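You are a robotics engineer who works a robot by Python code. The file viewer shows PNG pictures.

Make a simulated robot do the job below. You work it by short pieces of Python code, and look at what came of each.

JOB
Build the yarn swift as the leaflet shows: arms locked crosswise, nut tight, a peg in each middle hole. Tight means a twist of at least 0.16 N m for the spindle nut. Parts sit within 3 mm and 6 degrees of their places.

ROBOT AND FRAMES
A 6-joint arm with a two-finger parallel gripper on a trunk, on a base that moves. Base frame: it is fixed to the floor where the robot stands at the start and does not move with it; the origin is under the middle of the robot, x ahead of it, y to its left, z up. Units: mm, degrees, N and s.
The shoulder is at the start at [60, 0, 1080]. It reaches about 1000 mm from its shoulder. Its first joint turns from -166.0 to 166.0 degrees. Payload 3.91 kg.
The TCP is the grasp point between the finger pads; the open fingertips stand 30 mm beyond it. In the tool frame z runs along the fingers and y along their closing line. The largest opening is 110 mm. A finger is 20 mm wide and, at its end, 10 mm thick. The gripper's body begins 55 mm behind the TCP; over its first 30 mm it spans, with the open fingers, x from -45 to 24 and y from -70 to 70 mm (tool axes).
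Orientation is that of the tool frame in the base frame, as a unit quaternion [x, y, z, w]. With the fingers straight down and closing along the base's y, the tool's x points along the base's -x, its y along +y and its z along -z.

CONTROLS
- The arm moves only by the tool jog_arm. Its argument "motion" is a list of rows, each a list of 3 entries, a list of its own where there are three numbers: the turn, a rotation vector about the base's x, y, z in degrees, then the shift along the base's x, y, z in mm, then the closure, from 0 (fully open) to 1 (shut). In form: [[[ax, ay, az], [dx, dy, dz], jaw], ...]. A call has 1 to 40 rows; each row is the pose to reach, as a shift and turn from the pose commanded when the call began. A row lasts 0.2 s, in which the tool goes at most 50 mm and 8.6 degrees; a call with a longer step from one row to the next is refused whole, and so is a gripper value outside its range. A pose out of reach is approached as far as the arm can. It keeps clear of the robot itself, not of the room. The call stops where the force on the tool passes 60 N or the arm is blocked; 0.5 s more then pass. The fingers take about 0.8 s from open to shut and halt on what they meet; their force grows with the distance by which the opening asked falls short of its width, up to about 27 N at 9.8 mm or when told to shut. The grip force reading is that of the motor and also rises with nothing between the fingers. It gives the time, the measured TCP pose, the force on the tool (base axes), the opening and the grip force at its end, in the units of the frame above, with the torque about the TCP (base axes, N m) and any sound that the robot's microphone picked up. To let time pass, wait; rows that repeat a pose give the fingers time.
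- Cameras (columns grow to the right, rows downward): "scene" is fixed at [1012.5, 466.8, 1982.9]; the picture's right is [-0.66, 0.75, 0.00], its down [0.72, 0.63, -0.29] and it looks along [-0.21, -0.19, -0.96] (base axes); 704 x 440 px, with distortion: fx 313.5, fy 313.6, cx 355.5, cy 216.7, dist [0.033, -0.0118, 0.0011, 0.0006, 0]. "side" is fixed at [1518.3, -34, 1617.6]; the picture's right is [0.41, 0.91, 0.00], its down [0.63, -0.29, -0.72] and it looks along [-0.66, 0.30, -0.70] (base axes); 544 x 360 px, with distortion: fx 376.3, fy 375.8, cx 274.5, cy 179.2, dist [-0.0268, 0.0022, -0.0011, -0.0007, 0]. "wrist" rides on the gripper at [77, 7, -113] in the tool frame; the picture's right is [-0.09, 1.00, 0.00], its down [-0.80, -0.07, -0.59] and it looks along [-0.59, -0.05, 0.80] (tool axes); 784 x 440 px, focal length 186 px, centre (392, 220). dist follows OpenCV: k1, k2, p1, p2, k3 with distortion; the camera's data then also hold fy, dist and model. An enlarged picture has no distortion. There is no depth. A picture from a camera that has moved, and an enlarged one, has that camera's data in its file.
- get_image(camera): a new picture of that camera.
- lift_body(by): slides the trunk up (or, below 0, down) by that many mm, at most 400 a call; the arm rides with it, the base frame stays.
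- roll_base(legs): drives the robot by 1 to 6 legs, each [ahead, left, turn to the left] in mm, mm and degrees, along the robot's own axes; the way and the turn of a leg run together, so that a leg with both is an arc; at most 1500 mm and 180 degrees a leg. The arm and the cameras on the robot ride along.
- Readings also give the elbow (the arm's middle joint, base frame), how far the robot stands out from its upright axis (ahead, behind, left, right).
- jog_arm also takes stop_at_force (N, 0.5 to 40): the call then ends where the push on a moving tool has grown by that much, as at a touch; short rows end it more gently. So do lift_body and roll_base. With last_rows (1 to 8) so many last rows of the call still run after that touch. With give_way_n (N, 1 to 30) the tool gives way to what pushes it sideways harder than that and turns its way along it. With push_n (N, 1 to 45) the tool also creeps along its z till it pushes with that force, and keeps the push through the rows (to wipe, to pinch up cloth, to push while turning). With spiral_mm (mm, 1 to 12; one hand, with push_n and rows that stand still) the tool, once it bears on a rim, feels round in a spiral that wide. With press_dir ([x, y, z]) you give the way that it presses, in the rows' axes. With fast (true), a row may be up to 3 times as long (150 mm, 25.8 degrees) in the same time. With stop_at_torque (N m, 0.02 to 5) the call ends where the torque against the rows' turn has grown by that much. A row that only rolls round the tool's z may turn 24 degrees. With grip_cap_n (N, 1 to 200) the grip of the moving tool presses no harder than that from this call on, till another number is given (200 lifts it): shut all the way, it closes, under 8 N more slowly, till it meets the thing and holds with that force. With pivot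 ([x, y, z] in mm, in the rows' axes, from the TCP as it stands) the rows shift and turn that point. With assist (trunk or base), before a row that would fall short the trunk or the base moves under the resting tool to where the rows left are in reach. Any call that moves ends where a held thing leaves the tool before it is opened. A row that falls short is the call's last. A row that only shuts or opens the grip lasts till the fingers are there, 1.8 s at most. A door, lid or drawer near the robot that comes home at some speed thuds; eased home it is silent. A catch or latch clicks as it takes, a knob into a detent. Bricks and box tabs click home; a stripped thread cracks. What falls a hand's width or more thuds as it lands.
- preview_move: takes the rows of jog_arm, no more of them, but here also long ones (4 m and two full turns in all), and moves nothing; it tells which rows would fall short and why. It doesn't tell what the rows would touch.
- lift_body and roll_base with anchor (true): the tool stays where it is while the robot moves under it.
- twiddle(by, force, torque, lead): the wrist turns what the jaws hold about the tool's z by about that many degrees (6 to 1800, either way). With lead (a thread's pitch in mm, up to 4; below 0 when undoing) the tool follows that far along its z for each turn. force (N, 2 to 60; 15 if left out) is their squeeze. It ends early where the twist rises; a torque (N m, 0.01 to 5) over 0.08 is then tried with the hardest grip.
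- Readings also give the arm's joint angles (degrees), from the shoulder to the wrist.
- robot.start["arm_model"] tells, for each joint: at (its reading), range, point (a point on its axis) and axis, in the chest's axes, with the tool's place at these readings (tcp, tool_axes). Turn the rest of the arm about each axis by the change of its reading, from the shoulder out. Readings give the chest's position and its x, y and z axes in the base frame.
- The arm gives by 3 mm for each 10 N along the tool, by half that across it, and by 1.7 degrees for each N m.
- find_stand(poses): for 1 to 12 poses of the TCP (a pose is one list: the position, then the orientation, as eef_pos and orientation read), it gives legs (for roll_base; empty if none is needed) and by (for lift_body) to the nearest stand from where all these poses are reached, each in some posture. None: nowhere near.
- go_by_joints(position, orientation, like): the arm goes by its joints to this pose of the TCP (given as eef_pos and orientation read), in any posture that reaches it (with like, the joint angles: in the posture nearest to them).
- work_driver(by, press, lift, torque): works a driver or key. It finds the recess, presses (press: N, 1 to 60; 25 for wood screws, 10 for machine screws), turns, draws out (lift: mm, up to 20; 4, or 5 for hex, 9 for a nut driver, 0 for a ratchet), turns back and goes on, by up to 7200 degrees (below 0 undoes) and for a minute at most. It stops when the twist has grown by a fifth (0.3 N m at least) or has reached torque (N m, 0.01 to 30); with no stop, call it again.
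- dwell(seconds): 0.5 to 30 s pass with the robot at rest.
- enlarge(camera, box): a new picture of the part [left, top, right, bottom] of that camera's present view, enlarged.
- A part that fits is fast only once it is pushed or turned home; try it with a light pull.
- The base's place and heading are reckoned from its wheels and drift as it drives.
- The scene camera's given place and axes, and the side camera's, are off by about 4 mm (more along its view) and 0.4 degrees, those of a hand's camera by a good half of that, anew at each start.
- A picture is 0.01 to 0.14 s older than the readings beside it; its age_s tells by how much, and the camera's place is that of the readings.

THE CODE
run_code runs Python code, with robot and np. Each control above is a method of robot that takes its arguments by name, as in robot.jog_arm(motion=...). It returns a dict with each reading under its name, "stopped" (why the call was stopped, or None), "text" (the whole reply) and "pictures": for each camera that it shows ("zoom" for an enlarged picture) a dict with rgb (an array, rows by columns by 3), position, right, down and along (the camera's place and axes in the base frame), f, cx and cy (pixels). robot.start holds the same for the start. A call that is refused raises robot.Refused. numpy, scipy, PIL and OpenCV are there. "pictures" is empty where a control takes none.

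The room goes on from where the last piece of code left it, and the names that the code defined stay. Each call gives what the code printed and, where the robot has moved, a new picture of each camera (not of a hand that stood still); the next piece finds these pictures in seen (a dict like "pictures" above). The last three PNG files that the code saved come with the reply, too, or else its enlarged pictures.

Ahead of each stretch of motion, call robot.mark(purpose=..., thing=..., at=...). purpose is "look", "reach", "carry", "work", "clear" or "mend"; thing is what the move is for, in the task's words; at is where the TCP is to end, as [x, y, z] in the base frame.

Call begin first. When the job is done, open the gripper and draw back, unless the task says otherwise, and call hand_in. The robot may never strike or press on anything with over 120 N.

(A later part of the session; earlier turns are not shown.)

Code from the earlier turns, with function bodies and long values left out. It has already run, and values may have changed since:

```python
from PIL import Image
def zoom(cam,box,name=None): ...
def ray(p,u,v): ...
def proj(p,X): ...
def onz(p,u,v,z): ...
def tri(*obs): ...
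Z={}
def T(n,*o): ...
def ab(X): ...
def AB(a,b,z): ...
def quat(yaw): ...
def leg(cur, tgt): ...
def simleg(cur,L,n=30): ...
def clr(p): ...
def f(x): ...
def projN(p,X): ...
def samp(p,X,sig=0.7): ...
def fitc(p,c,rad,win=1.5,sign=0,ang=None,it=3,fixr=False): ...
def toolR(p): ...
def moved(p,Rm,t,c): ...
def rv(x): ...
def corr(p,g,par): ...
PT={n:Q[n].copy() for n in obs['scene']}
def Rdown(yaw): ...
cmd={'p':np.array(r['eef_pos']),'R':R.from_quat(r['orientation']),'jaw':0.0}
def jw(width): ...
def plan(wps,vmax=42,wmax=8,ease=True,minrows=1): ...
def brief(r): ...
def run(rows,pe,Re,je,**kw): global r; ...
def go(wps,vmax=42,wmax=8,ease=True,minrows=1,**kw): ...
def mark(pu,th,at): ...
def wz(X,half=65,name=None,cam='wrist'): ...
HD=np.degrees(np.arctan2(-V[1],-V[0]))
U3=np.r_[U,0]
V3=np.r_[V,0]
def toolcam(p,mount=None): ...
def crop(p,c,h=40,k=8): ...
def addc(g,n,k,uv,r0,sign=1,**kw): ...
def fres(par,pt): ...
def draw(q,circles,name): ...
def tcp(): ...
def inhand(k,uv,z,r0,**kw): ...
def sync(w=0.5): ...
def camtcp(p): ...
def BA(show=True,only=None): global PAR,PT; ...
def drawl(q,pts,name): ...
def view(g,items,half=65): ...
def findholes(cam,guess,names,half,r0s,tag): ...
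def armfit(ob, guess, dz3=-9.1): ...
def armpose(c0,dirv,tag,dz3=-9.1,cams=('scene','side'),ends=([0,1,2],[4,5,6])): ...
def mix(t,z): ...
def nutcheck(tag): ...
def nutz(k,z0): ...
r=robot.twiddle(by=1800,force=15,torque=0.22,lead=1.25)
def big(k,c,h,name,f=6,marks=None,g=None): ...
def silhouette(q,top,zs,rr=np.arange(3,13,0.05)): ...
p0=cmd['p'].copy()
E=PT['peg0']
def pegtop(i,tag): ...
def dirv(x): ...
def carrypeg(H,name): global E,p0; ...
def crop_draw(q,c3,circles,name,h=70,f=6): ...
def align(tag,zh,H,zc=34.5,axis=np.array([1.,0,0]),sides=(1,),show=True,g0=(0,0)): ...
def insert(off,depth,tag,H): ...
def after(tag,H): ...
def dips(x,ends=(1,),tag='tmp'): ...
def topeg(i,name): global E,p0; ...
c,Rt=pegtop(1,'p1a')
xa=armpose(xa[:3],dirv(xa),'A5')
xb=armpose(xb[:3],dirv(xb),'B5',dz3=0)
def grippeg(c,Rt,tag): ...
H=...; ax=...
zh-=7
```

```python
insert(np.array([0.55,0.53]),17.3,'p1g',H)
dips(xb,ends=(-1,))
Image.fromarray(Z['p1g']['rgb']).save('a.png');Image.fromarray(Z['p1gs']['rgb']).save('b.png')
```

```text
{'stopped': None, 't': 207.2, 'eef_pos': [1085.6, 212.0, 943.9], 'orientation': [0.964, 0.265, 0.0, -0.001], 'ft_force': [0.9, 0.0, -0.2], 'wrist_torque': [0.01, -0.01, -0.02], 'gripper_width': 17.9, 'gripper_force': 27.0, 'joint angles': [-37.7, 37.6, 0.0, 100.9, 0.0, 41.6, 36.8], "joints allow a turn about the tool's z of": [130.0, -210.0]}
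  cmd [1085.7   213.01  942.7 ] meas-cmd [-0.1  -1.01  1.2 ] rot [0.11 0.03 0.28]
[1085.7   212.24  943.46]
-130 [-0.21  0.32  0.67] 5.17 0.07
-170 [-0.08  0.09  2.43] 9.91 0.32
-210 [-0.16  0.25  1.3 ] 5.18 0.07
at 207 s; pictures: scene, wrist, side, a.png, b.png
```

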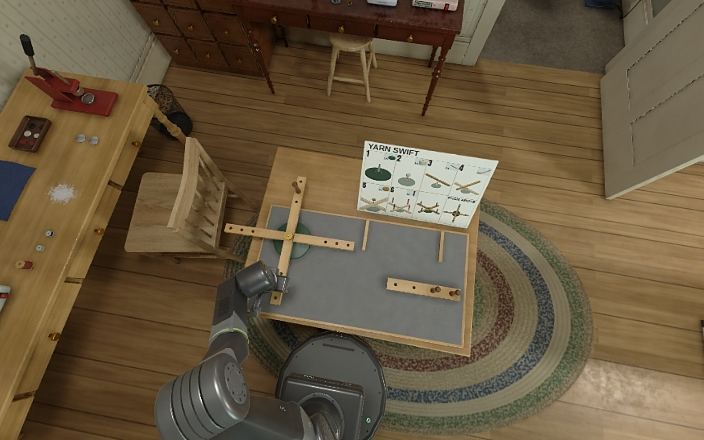

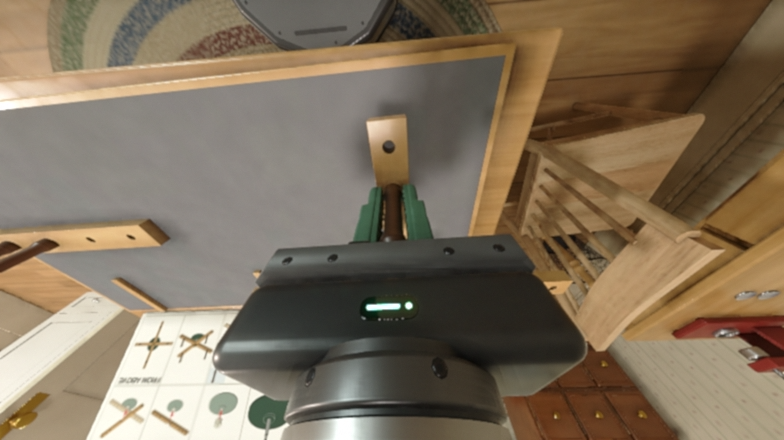

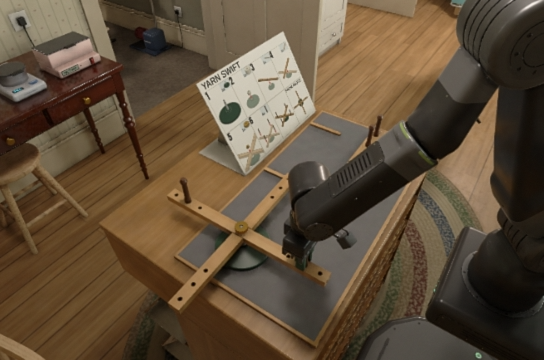

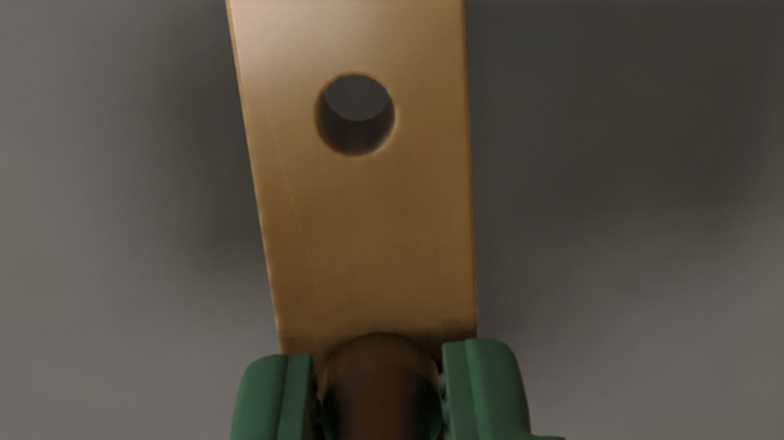

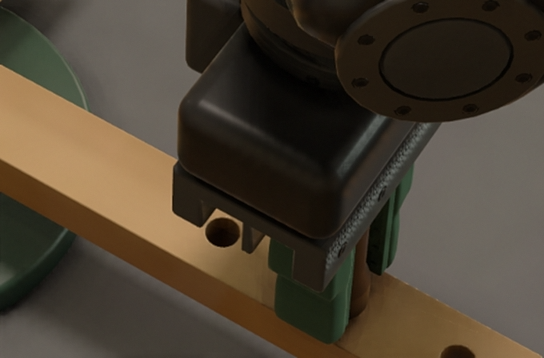

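```python
mark("clear","second peg",cmd['p']+[0,0,82])
run([[[0,0,0],[0,0,0],jw(36)]],cmd['p'],cmd['R'],jw(36))
topeg(2,"third peg")
c,Rt=pegtop(2,'p2a')
xa=armpose(xa[:3],dirv(xa),'A6');xb=armpose(xb[:3],dirv(xb),'B6',dz3=0)
Z['p1i']=wz(H+[0,0,30],half=45,cam='side',name='b.png')
```

```text
{'stopped': None, 't': 208.0, 'eef_pos': [1085.5, 212.2, 944.3], 'orientation': [0.964, 0.265, 0.001, -0.001], 'ft_force': [-0.5, -0.4, 0.3], 'mean force': [0.1, 0.1, 0.22], 'wrist_torque': [0.0, 0.01, -0.01], 'gripper_width': 35.7, 'gripper_force': 0.1, 'joint angles': [-37.7, 37.5, 0.0, 100.9, 0.0, 41.7, 36.8], "joints allow a turn about the tool's z of": [130.0, -210.0]}
  cmd [1085.7   213.01  942.7 ] meas-cmd [-0.2  -0.81  1.6 ] rot [ 0.14 -0.08  0.28]
{'stopped': None, 't': 212.8, 'eef_pos': [763.1, 629.1, 977.0], 'orientation': [0.964, 0.266, -0.001, -0.001], 'ft_force': [-0.7, -0.4, 0.4], 'wrist_torque': [-0.01, -0.01, -0.02], 'gripper_width': 39.9, 'gripper_force': 0.0, 'joint angles': [27.9, 44.6, 0.0, 78.5, -0.2, 56.7, -28.7], "joints allow a turn about the tool's z of": [200.0, -140.0]}
  cmd [762.19 628.22 978.  ] meas-cmd [ 0.91  0.88 -1.  ] rot [0.08 0.14 0.39]
guess [-1.24  0.14 39.78] top [-0.58 -1.37 39.78] 5.94 0.026
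scene 0 [1049.38  -53.63  908.78] 5.27 0.069 True
scene 1 [1028.89  -19.45  908.78] 5.29 0.078 True
scene 2 [1008.29   14.84  908.78] 5.26 0.068 True
scene 4 [874.72 237.48 908.78] 5.29 0.035 True
scene 5 [854.14 271.79 908.78] 5.3 0.068 True
scene 6 [833.6  306.04 908.78] 5.29 0.06 True
side 0 [1049.36  -53.74  908.78] 5.3 0.094 True
side 1 [1028.71  -19.48  908.78] 5.21 0.069 True
side 2 [1008.22   14.84  908.78] 5.22 0.041 True
side 4 [874.5  237.59 908.78] 5.13 0.055 True
side 5 [853.89 271.89 908.78] 5.13 0.078 True
side 6 [833.42 306.12 908.78] 5.13 0.055 True
fit [941.42 126.2  908.77 120.97  -0.  ] 0.3230508805377901
scene 0 [761.96  17.5  908.8 ] 5.24 0.071 True
scene 1 [795.91  38.17 908.8 ] 9.15 0.14 False
scene 2 [830.31  58.85 908.8 ] 5.21 0.085 True
scene 4 [1052.62  192.85  908.8 ] 5.28 0.046 True
scene 5 [1086.97  215.71  908.8 ] 7.12 0.242 False
scene 6 [1121.11  234.24  908.8 ] 5.25 0.058 True
side 0 [761.35  17.59 908.8 ] 5.18 0.072 True
side 1 [794.36  38.19 908.8 ] 9.94 0.32 False
side 2 [829.92  58.87 908.8 ] 5.16 0.067 True
side 4 [1052.66  192.89  908.8 ] 5.19 0.035 True
side 5 [1086.48  214.06  908.8 ] 9.2 0.196 False
side 6 [1121.13  234.1   908.8 ] 5.2 0.047 True
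fit [941.4  125.85 908.83  31.08  -0.  ] 0.34649493721362795
at 213 s; pictures: scene, wrist, side, a.png, b.png
```

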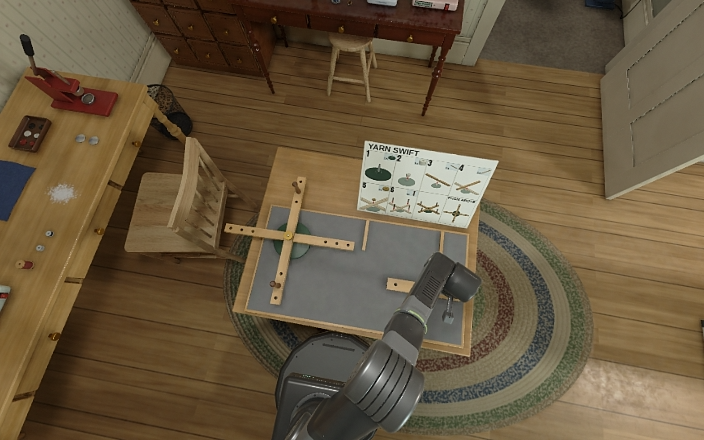

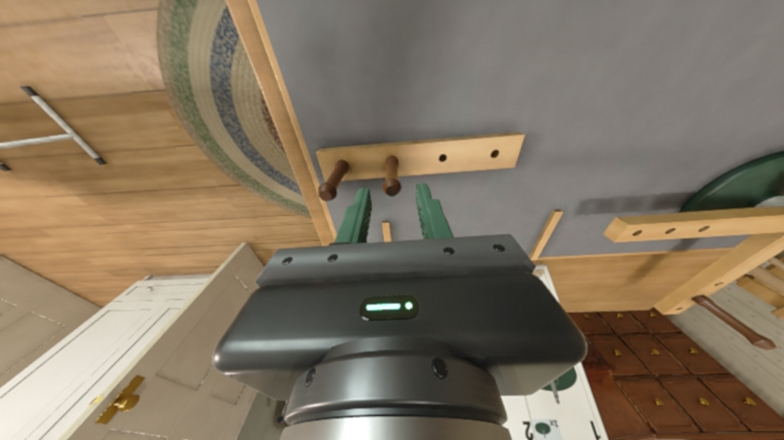

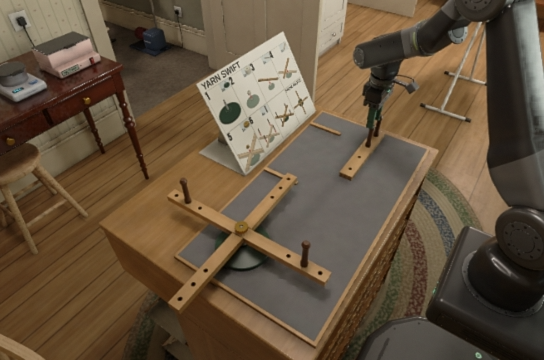

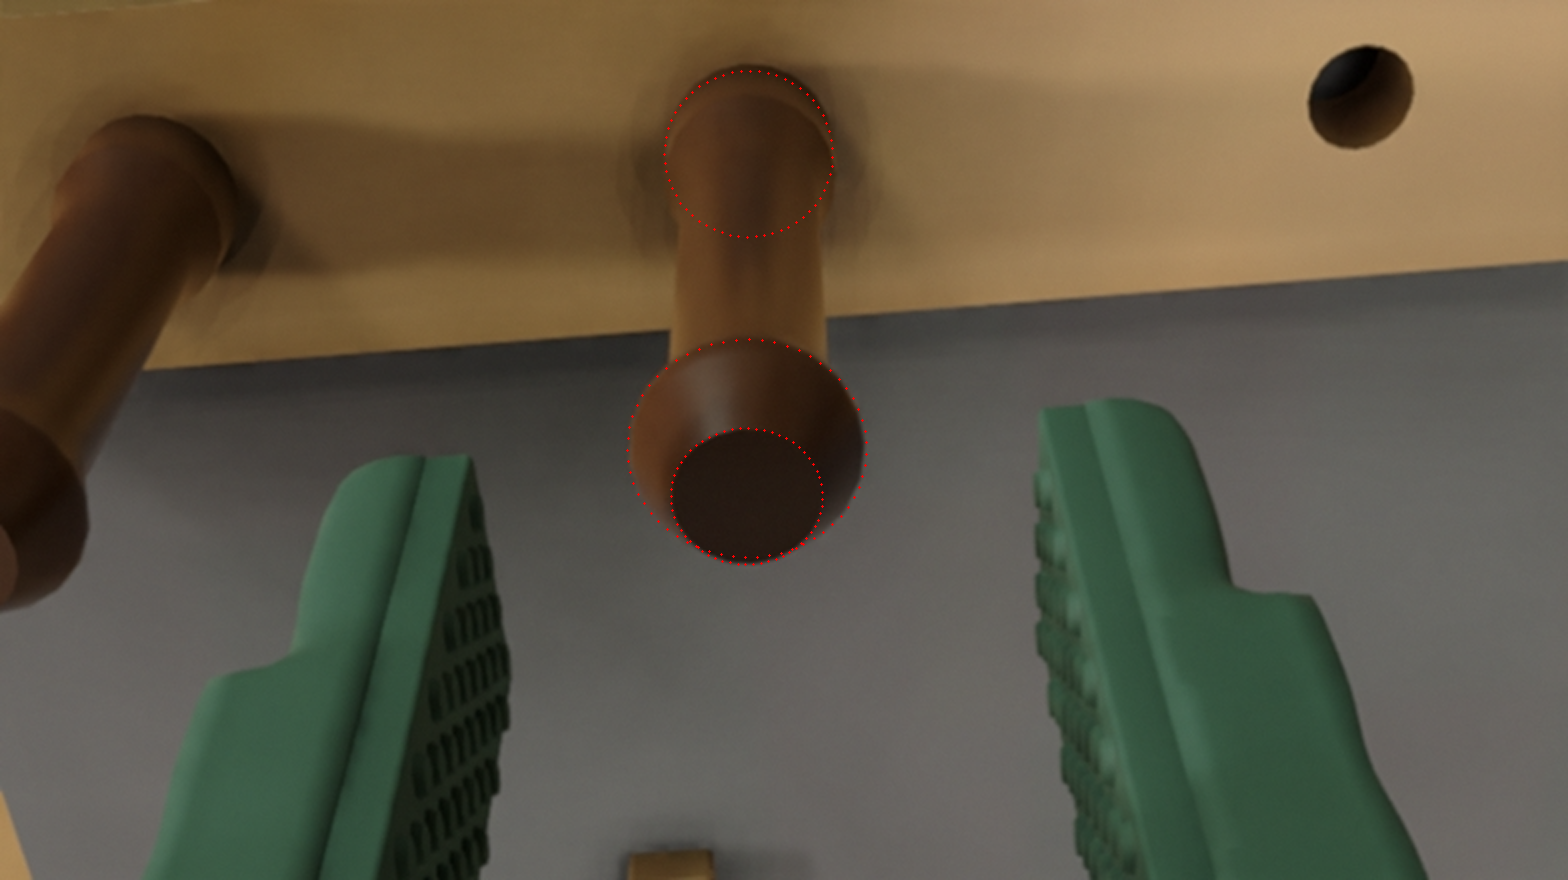

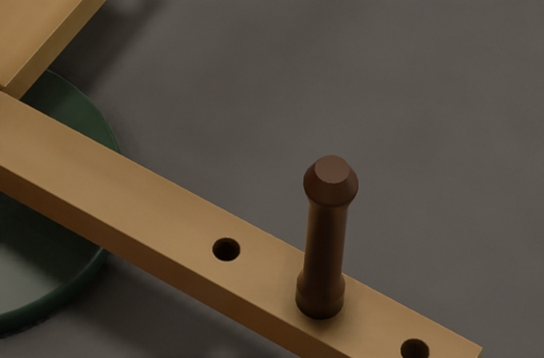

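```python
grippeg(c+[0.3,0,0.5],Rt,'p2b')
if 15<r['gripper_width']<20:
    H=xa[:3]-170*dirv(xa)
    carrypeg(H,"third peg")
    t=(tcp()[0]+np.array(r['eef_pos']))/2;zh=t[2]-H[2];print(t,H,zh)
    ax=tcp()[1].inv().apply(dirv(xa));ax[2]=0
    off=align('p2c',zh,H,axis=ax,sides=(1,-1))
```

```text
{'stopped': None, 't': 214.5, 'eef_pos': [762.6, 627.8, 893.2], 'orientation': [0.964, 0.265, 0.0, 0.001], 'ft_force': [0.7, -0.1, -0.2], 'wrist_torque': [0.04, 0.0, 0.0], 'gripper_width': 36.5, 'gripper_force': 0.1, 'joint angles': [28.0, 52.7, 0.0, 80.0, 0.2, 47.3, -29.1], "joints allow a turn about the tool's z of": [200.0, -140.0]}
  cmd [761.56 629.12 893.72] meas-cmd [ 1.04 -1.32 -0.52] rot [-0.11 -0.03  0.28]
collar (array([ 1.  , -1.37, 34.5 ]), 9, 0.10730476434770253)
{'stopped': None, 't': 214.9, 'eef_pos': [762.8, 629.2, 892.9], 'orientation': [0.964, 0.266, -0.002, 0.0], 'ft_force': [0.4, -0.1, -0.4], 'wrist_torque': [0.02, 0.02, 0.02], 'gripper_width': 18.0, 'gripper_force': 26.8, 'joint angles': [28.0, 52.6, 0.0, 80.2, -0.1, 46.8, -28.9], "joints allow a turn about the tool's z of": [200.0, -140.0]}
  cmd [761.   630.06 893.72] meas-cmd [ 1.8  -0.86 -0.82] rot [-0.06  0.22  0.39]
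every row is in reach
{'stopped': None, 't': 220.6, 'eef_pos': [1029.8, -18.4, 966.1], 'orientation': [0.964, 0.265, -0.001, 0.0], 'ft_force': [0.4, -1.3, 0.7], 'wrist_torque': [0.02, 0.01, -0.04], 'gripper_width': 17.5, 'gripper_force': 27.2, 'joint angles': [-41.0, 57.9, 0.0, 53.5, -0.1, 68.4, 40.0], "joints allow a turn about the tool's z of": [130.0, -210.0]}
  cmd [1028.9   -19.57  967.  ] meas-cmd [ 0.9   1.17 -0.9 ] rot [-0.03  0.11  0.28]
[1030.29  -18.62  965.96] [1028.9   -19.57  908.77] 57.18475154801331
 neighbour (array([ -1.69, -39.64,  57.18]), np.float64(5.224405167339978), 0.03518623422089329)
 neighbour (array([-1.46, 40.21, 57.18]), np.float64(5.2098940840267804), 0.06426584434803173)
 collar (array([ 0.57,  0.05, 34.5 ]), 9, 0.04691714166317773) hole [-1.57  0.29 57.18] hole-peg (tool x,y) [-2.15  0.23]
at 221 s; pictures: scene, wrist, side, a.png, b.png
```

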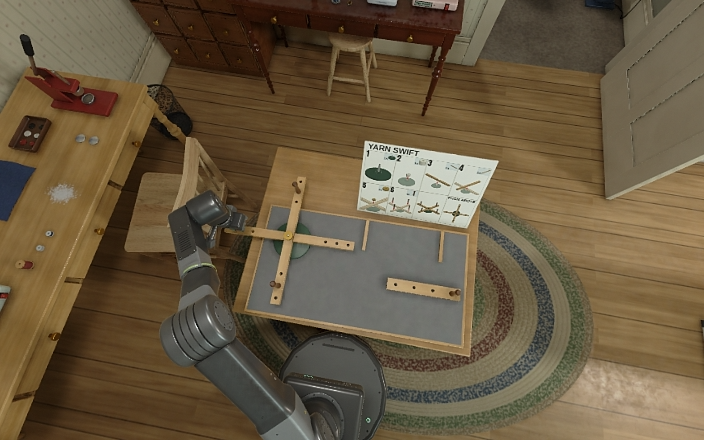

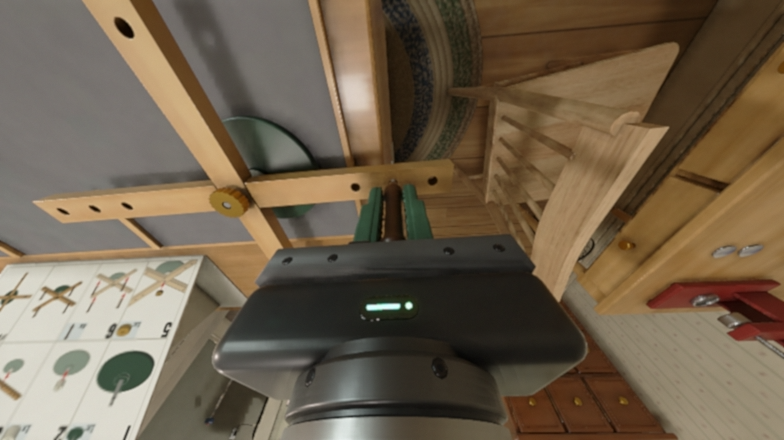

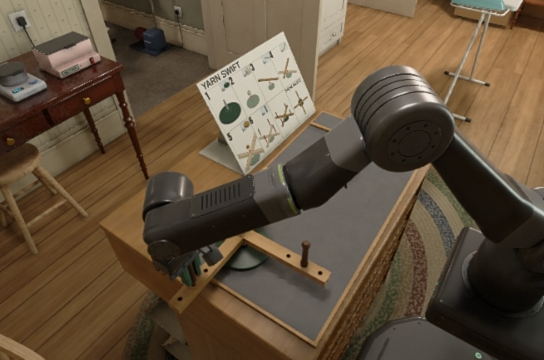

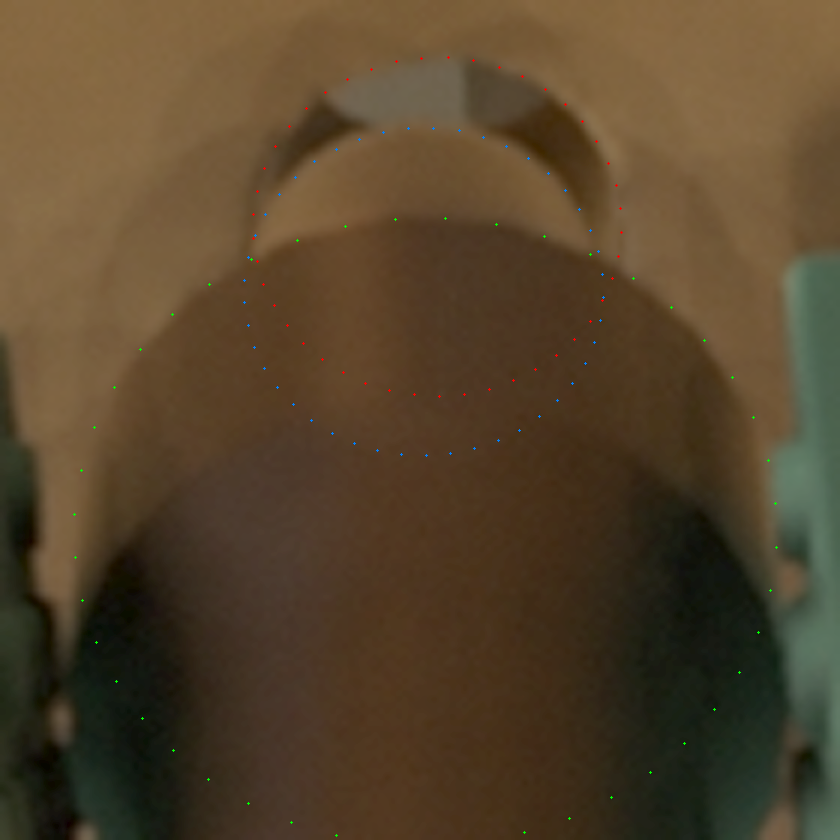

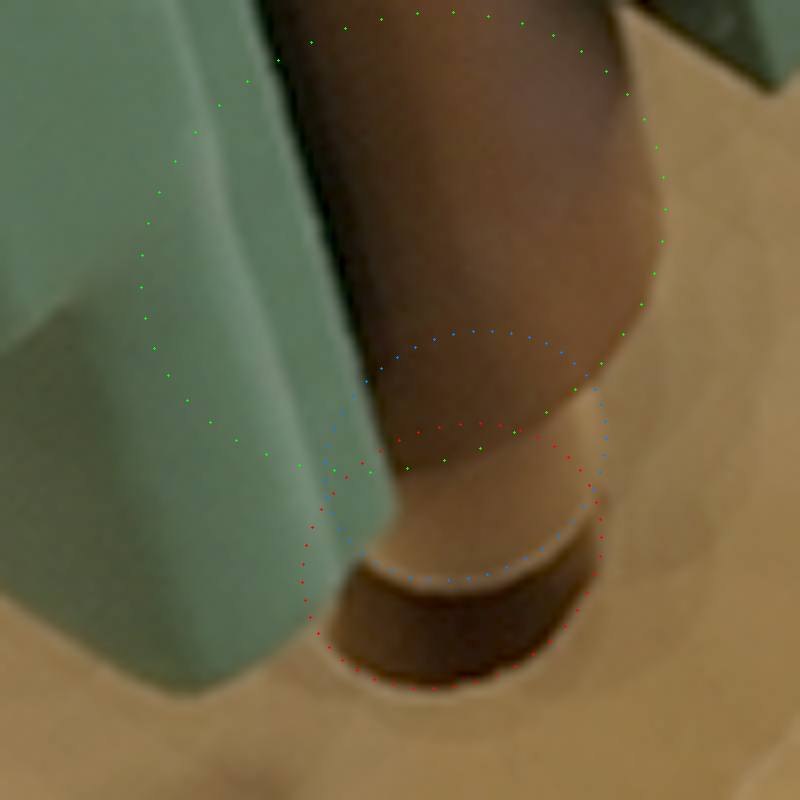

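```python
d=cmd['R'].apply(np.r_[0.8*off[:2],0]);d[2]=0
go([(cmd['p']+d+[0,0,-5],None,None)],vmax=4,ease=False)
zh-=5
off=align('p2d',zh,H,axis=ax,sides=(1,-1))
if np.linalg.norm(off[:2])<0.9:
    insert(off,zh-34.5,'p2g',H)
    dips(xa,ends=(-1,))
    Image.fromarray(Z['p2g']['rgb']).save('a.png');Image.fromarray(Z['p2gs']['rgb']).save('b.png')
```

```text
{'stopped': None, 't': 221.3, 'eef_pos': [1028.9, -19.9, 963.0], 'orientation': [0.964, 0.265, -0.001, 0.0], 'ft_force': [0.5, 0.1, -0.1], 'wrist_torque': [0.02, 0.03, -0.01], 'gripper_width': 17.5, 'gripper_force': 26.8, 'joint angles': [-40.9, 58.6, 0.0, 52.9, -0.1, 68.3, 39.9], "joints allow a turn about the tool's z of": [130.0, -210.0]}
  cmd [1027.51  -20.6   962.  ] meas-cmd [1.39 0.7  1.  ] rot [-0.03  0.11  0.28]
 neighbour (array([  1.05, -40.36,  52.18]), np.float64(5.196092635879482), 0.04480723951396515)
 neighbour (array([ 1.28, 39.16, 52.18]), np.float64(5.175892522918723), 0.07095402047930133)
 collar (array([ 0.59,  0.08, 34.5 ]), 9, 0.07685600497032752) hole [ 1.17 -0.6  52.18] hole-peg (tool x,y) [ 0.58 -0.68]
{'stopped': None, 't': 223.4, 'eef_pos': [1028.8, -20.7, 944.7], 'orientation': [0.964, 0.265, -0.001, 0.0], 'ft_force': [0.6, -0.4, 0.3], 'wrist_torque': [0.0, 0.01, 0.03], 'gripper_width': 17.5, 'gripper_force': 27.5, 'joint angles': [-40.8, 59.7, 0.0, 53.7, -0.1, 66.4, 39.9], "joints allow a turn about the tool's z of": [130.0, -210.0]}
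  cmd [1027.62  -19.98  944.32] meas-cmd [ 1.18 -0.72  0.38] rot [-0.03  0.11  0.28]
[1027.38  -19.81  944.58]
-130 [ 0.05  0.02 -0.01] 5.17 0.09
-170 [4.16 2.58 3.27] 5.6 0.34
-210 [0.18 0.11 0.28] 5.27 0.12
at 223 s; pictures: scene, wrist, side, a.png, b.png
```

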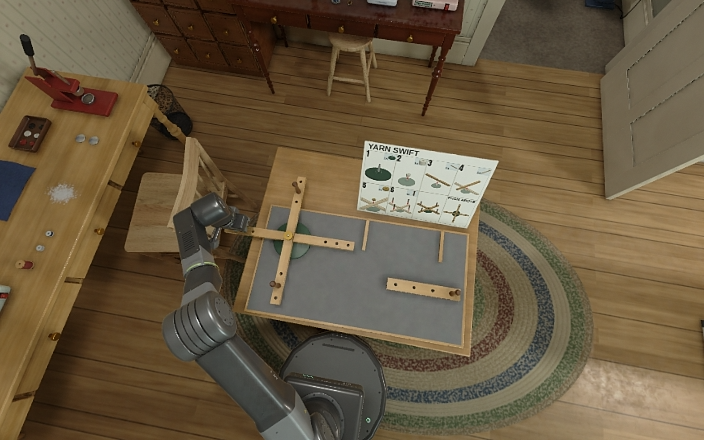

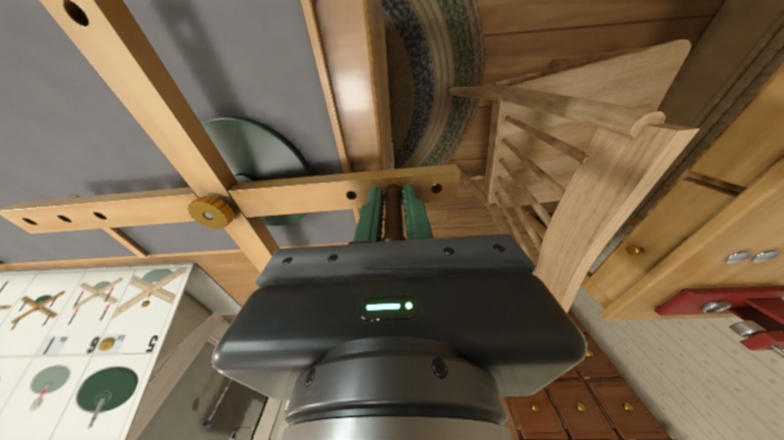

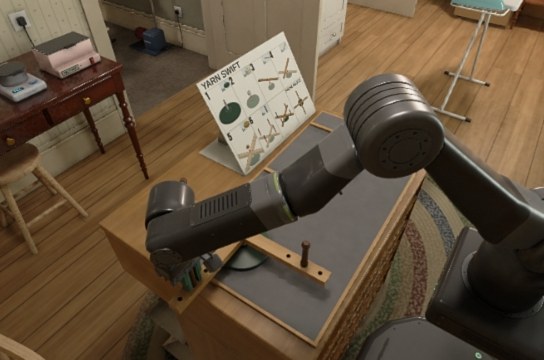

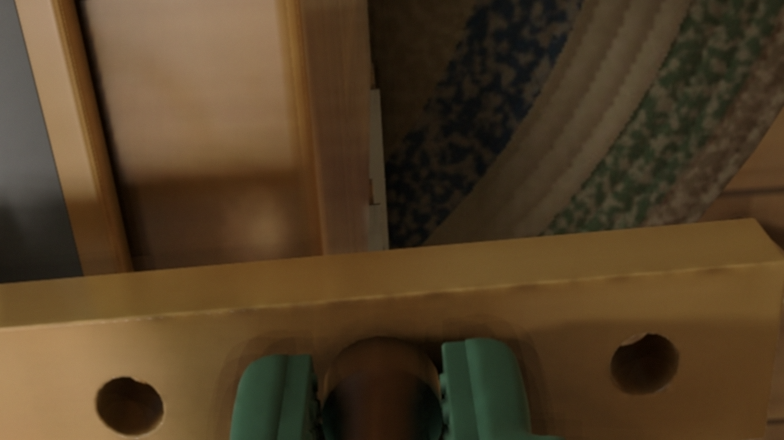

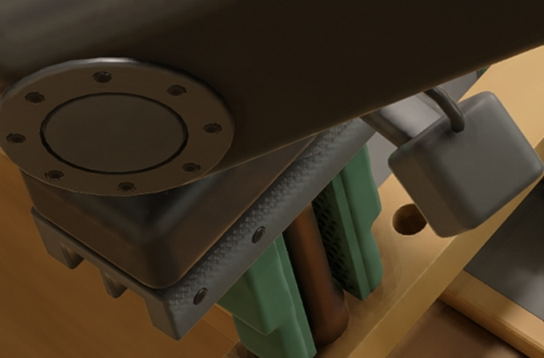

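```python
mark("clear","third peg",cmd['p']+[0,0,80])
run([[[0,0,0],[0,0,0],jw(36)]],cmd['p'],cmd['R'],jw(36))
topeg(3,"fourth peg")
c,Rt=pegtop(3,'p3a')
xa=armpose(xa[:3],dirv(xa),'A7')
Z['p2i']=wz(H+[0,0,30],half=50,cam='side',name='b.png')
```

```text
{'stopped': None, 't': 224.2, 'eef_pos': [1028.5, -20.6, 944.6], 'orientation': [0.964, 0.265, -0.001, -0.001], 'ft_force': [-0.5, -0.2, -0.3], 'mean force': [0.13, -0.11, -0.09], 'wrist_torque': [0.0, 0.01, 0.01], 'gripper_width': 35.7, 'gripper_force': 0.1, 'joint angles': [-40.8, 59.8, 0.0, 53.6, -0.1, 66.5, 39.8], "joints allow a turn about the tool's z of": [130.0, -210.0]}
  cmd [1027.62  -19.98  944.32] meas-cmd [ 0.88 -0.62  0.28] rot [0.08 0.14 0.28]
{'stopped': None, 't': 229.7, 'eef_pos': [728.5, 684.6, 976.8], 'orientation': [0.964, 0.265, -0.002, -0.001], 'ft_force': [-0.2, -0.1, -0.7], 'wrist_torque': [-0.04, -0.03, -0.02], 'gripper_width': 38.4, 'gripper_force': 0.1, 'joint angles': [33.5, 48.8, 0.0, 69.8, -0.1, 61.0, -34.5], "joints allow a turn about the tool's z of": [200.0, -130.0]}
  cmd [729.51 684.58 978.  ] meas-cmd [-1.01  0.02 -1.2 ] rot [0.05 0.25 0.28]
guess [ 1.49  0.28 40.09] top [ 1.66 -0.62 40.09] 5.9 0.026
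scene 0 [1049.13  -53.63  908.77] 5.23 0.073 True
scene 1 [1030.54  -18.76  908.77] 7.09 0.514 False
scene 2 [1008.14   14.79  908.77] 5.25 0.065 True
scene 4 [874.85 237.61 908.77] 5.26 0.057 True
scene 5 [854.3  271.9  908.77] 5.29 0.047 True
scene 6 [833.84 306.25 908.77] 5.29 0.057 True
side 0 [1049.18  -53.83  908.77] 5.3 0.097 True
side 1 [1027.86  -19.43  908.77] 9.13 0.146 False
side 2 [1008.1    14.73  908.77] 5.22 0.044 True
side 4 [874.52 237.79 908.77] 5.18 0.061 True
side 5 [853.96 272.15 908.77] 5.13 0.065 True
side 6 [833.5  306.45 908.77] 5.12 0.059 True
fit [941.44 126.22 908.79 120.88   0.06] 0.2666736761348695
at 230 s; pictures: scene, wrist, side, a.png, b.png
```

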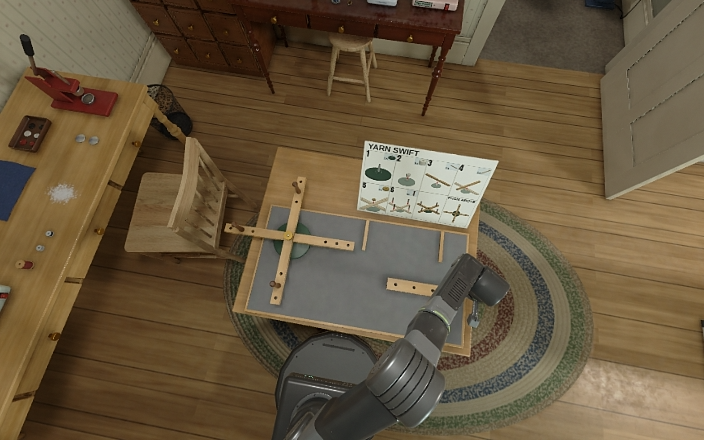

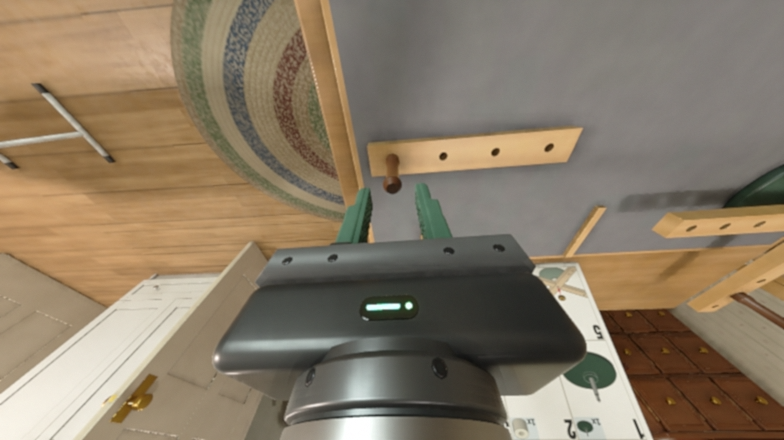

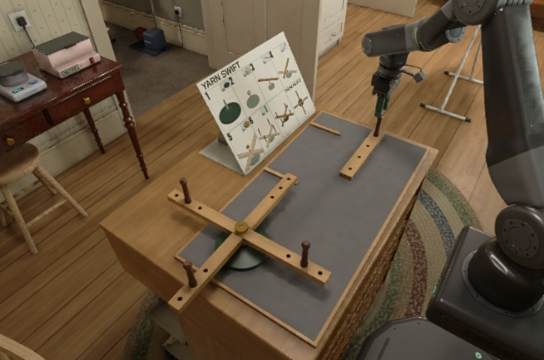

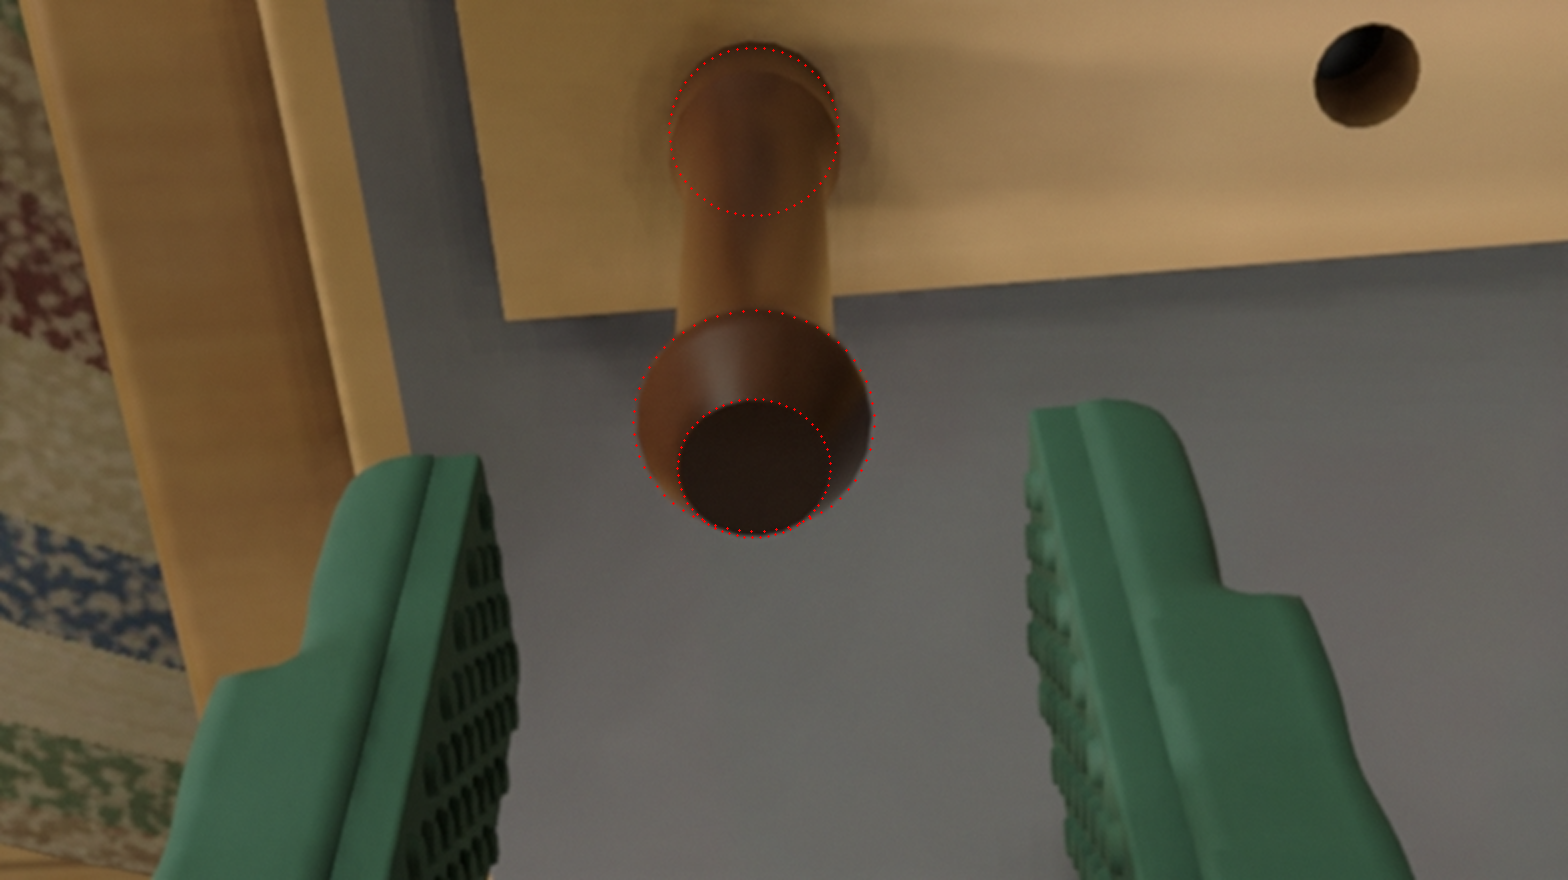

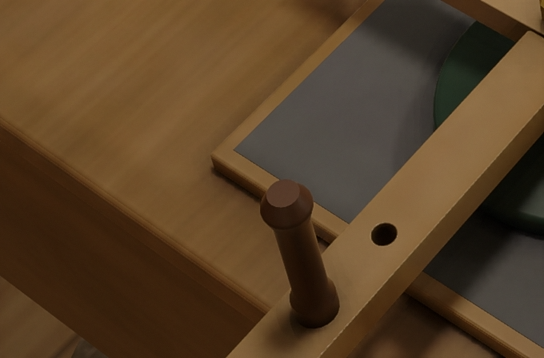

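```python
grippeg(c+[0,0,0.5],Rt,'p3b')
if 15<r['gripper_width']<20:
    H=xa[:3]+170*dirv(xa)
    carrypeg(H,"fourth peg")
    t=(tcp()[0]+np.array(r['eef_pos']))/2;zh=t[2]-H[2];print(t,H,zh)
    ax=tcp()[1].inv().apply(dirv(xa));ax[2]=0
    off=align('p3c',zh,H,axis=ax,sides=(1,-1))
```

```text
{'stopped': None, 't': 231.1, 'eef_pos': [731.5, 686.0, 894.3], 'orientation': [0.964, 0.267, 0.001, 0.0], 'ft_force': [0.2, 0.6, -0.3], 'wrist_torque': [0.02, -0.02, 0.02], 'gripper_width': 32.6, 'gripper_force': 0.1, 'joint angles': [33.8, 56.0, 0.0, 72.2, 0.0, 51.8, -34.9], "joints allow a turn about the tool's z of": [200.0, -130.0]}
  cmd [730.86 685.96 893.41] meas-cmd [0.64 0.04 0.89] rot [ 0.03 -0.11  0.5 ]
collar (array([ 0.84, -0.08, 34.5 ]), 9, 0.27873961673126857)
{'stopped': None, 't': 231.9, 'eef_pos': [731.0, 685.5, 894.3], 'orientation': [0.964, 0.267, 0.001, 0.0], 'ft_force': [0.8, -0.7, -0.2], 'mean force': [0.08, -0.09, 0.1], 'wrist_torque': [0.0, 0.0, -0.03], 'gripper_width': 17.4, 'gripper_force': 27.3, 'joint angles': [33.8, 56.1, 0.0, 72.0, 0.0, 52.0, -34.8], "joints allow a turn about the tool's z of": [200.0, -130.0]}
  cmd [730.86 685.96 893.41] meas-cmd [ 0.14 -0.46  0.89] rot [ 0.03 -0.11  0.5 ]
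every row is in reach
{'stopped': None, 't': 236.4, 'eef_pos': [854.6, 272.5, 967.1], 'orientation': [0.964, 0.267, 0.001, 0.0], 'ft_force': [0.3, -0.6, 0.4], 'wrist_torque': [0.01, 0.0, -0.01], 'gripper_width': 17.4, 'gripper_force': 26.7, 'joint angles': [-11.2, 45.6, 0.0, 78.3, 0.1, 56.1, 10.1], "joints allow a turn about the tool's z of": [160.0, -180.0]}
  cmd [854.19 272.12 967.  ] meas-cmd [0.41 0.38 0.1 ] rot [ 0.03 -0.11  0.5 ]
[854.91 271.82 966.92] [854.19 272.12 908.79] 58.126743455143014
 neighbour (array([ -0.7 , -40.24,  58.13]), np.float64(5.193587570071878), 0.0711769267996738)
 neighbour (array([-0.63, 39.35, 58.13]), np.float64(5.184548396197237), 0.036722863724115484)
 collar (array([-1.88,  0.04, 34.5 ]), 9, 0.044657307810108904) hole [-0.67 -0.45 58.13] hole-peg (tool x,y) [ 1.21 -0.49]
at 236 s; pictures: scene, wrist, side, a.png, b.png
```

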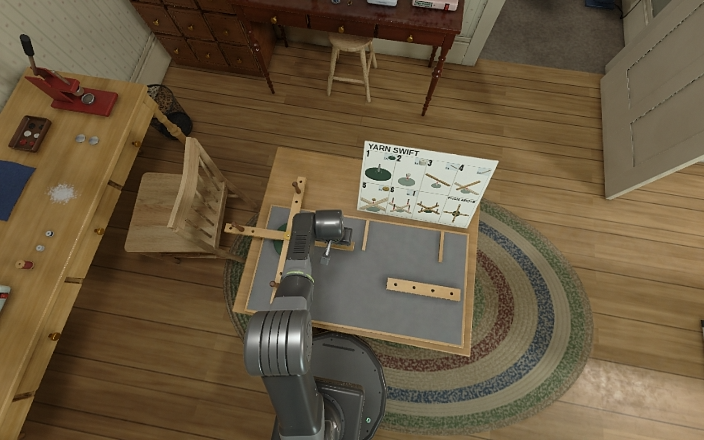

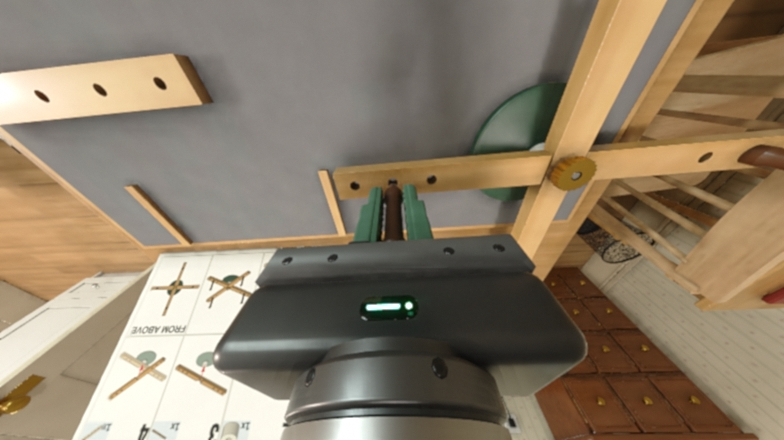

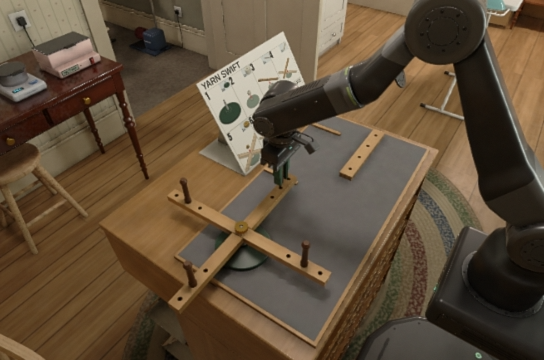

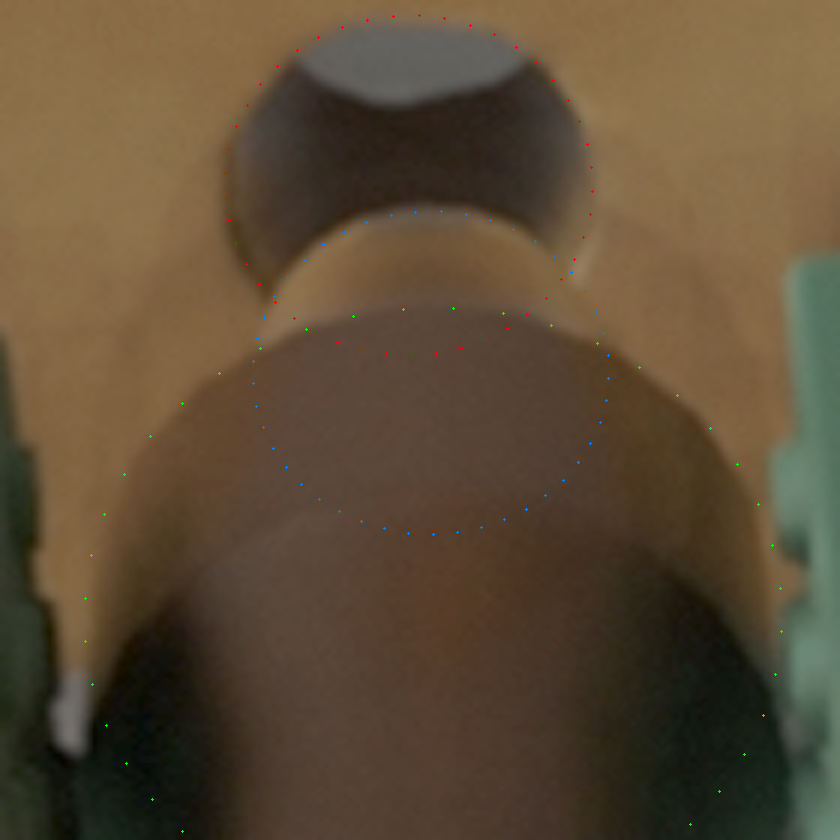

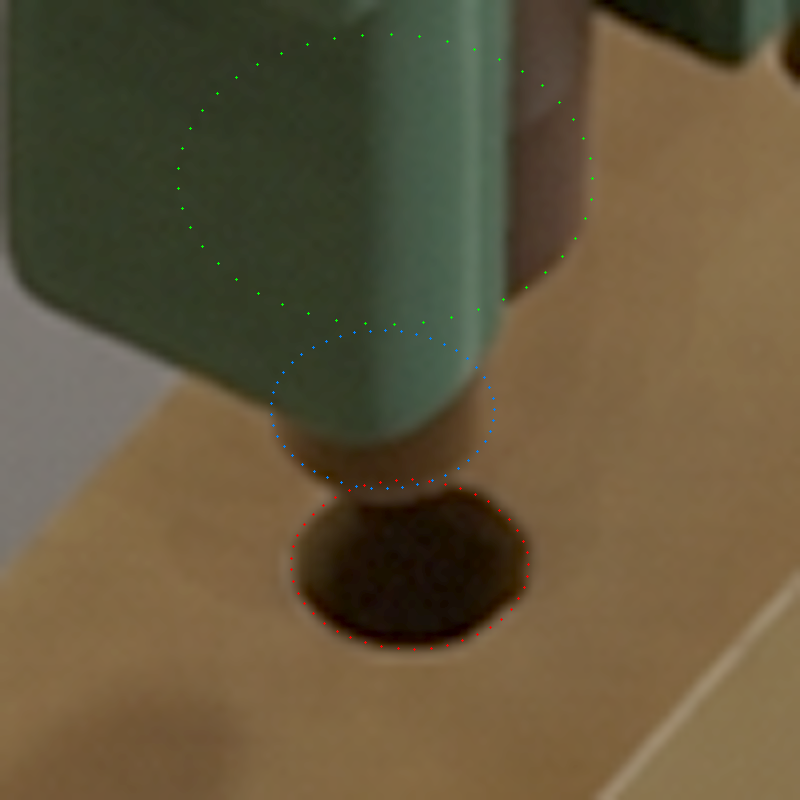

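```python
d=cmd['R'].apply(np.r_[0.8*(off[:2]+[0.2,0]),0]);d[2]=0
go([(cmd['p']+d+[0,0,-5.5],None,None)],vmax=4,ease=False)
zh-=5.5
off=align('p3d',zh,H,axis=ax,sides=(1,-1),g0=(-1.5,0))
if np.linalg.norm(off[:2])<0.9:
    insert(off,zh-35,'p3g',H)
    dips(xa,ends=(-1,))
    Image.fromarray(Z['p3g']['rgb']).save('a.png');Image.fromarray(Z['p3gs']['rgb']).save('b.png')
```

```text
{'stopped': None, 't': 237.2, 'eef_pos': [855.5, 273.4, 962.9], 'orientation': [0.964, 0.267, 0.001, -0.001], 'ft_force': [0.6, -0.4, -0.5], 'wrist_torque': [0.0, 0.0, 0.03], 'gripper_width': 17.4, 'gripper_force': 26.7, 'joint angles': [-11.3, 46.0, 0.0, 78.7, 0.1, 55.3, 10.1], "joints allow a turn about the tool's z of": [160.0, -180.0]}
  cmd [854.96 273.03 961.5 ] meas-cmd [0.54 0.37 1.4 ] rot [ 0.14 -0.08  0.5 ]
 neighbour (array([ -1.71, -40.42,  52.63]), np.float64(5.187575514043453), 0.07062926831451533)
 neighbour (array([-1.59, 39.28, 52.63]), np.float64(5.174124921638346), 0.05785865709077065)
 collar (array([ 1.19,  1.48, 34.5 ]), 9, 0.25425757369782964) hole [-1.65 -0.57 52.63] hole-peg (tool x,y) [-2.84 -2.05]
at 237 s; pictures: scene, wrist, side, a.png, b.png
```

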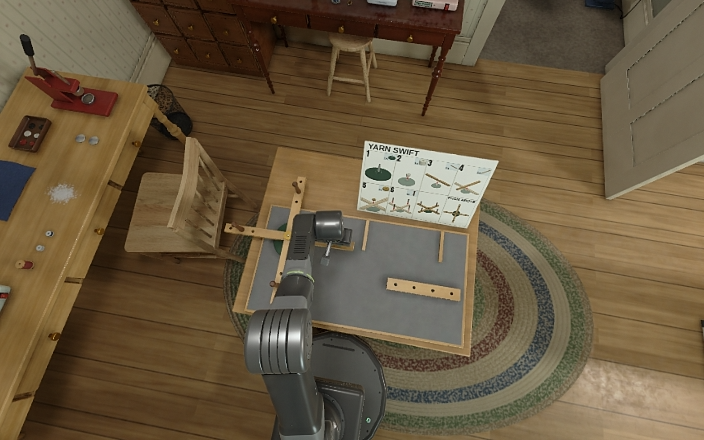

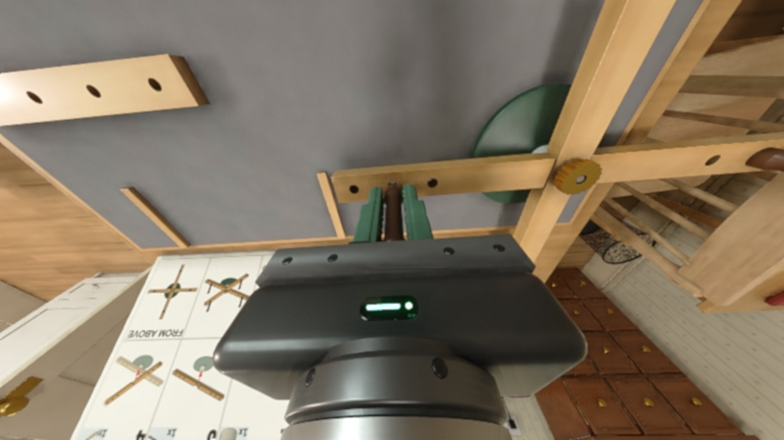

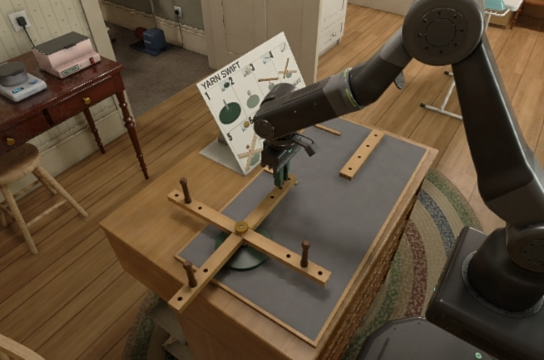

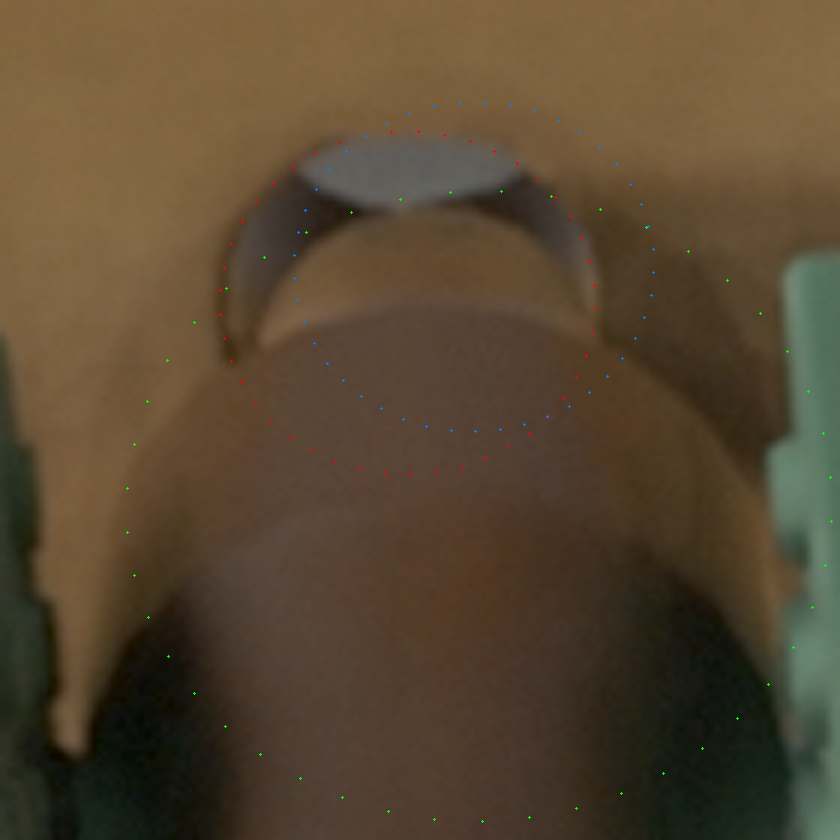

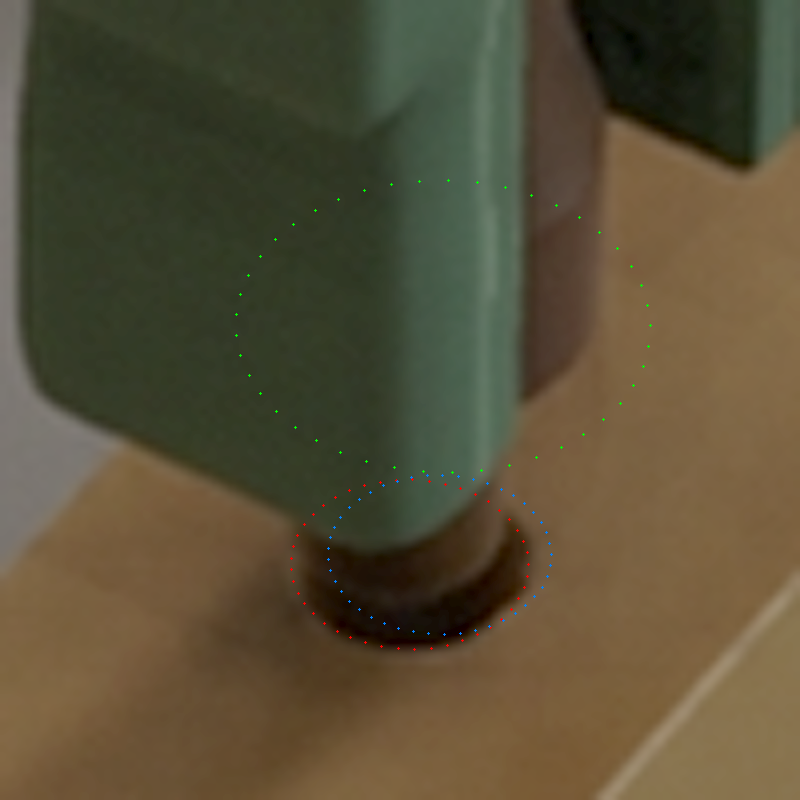

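```python
insert(np.array([0.35,-0.65]),zh-34.3,'p3g',H)
dips(xa,ends=(-1,))
Image.fromarray(Z['p3g']['rgb']).save('a.png');Image.fromarray(Z['p3gs']['rgb']).save('b.png')
```

```text
{'stopped': None, 't': 239.4, 'eef_pos': [854.8, 273.0, 943.3], 'orientation': [0.964, 0.267, 0.002, -0.001], 'ft_force': [-0.9, 0.7, -0.1], 'wrist_torque': [0.01, -0.01, -0.01], 'gripper_width': 17.4, 'gripper_force': 26.8, 'joint angles': [-11.2, 47.8, 0.0, 79.1, 0.1, 53.1, 10.1], "joints allow a turn about the tool's z of": [160.0, -180.0]}
  cmd [854.94 273.55 943.17] meas-cmd [-0.14 -0.55  0.13] rot [ 0.17 -0.19  0.5 ]
[855.77 272.52 943.16]
-130 [1.32 0.81 3.49] 5.22 0.04
-170 [1.35 0.82 6.5 ] 9.96 0.32
-210 [2.13 1.28 5.65] 5.21 0.07
at 239 s; pictures: scene, wrist, side, a.png, b.png
```

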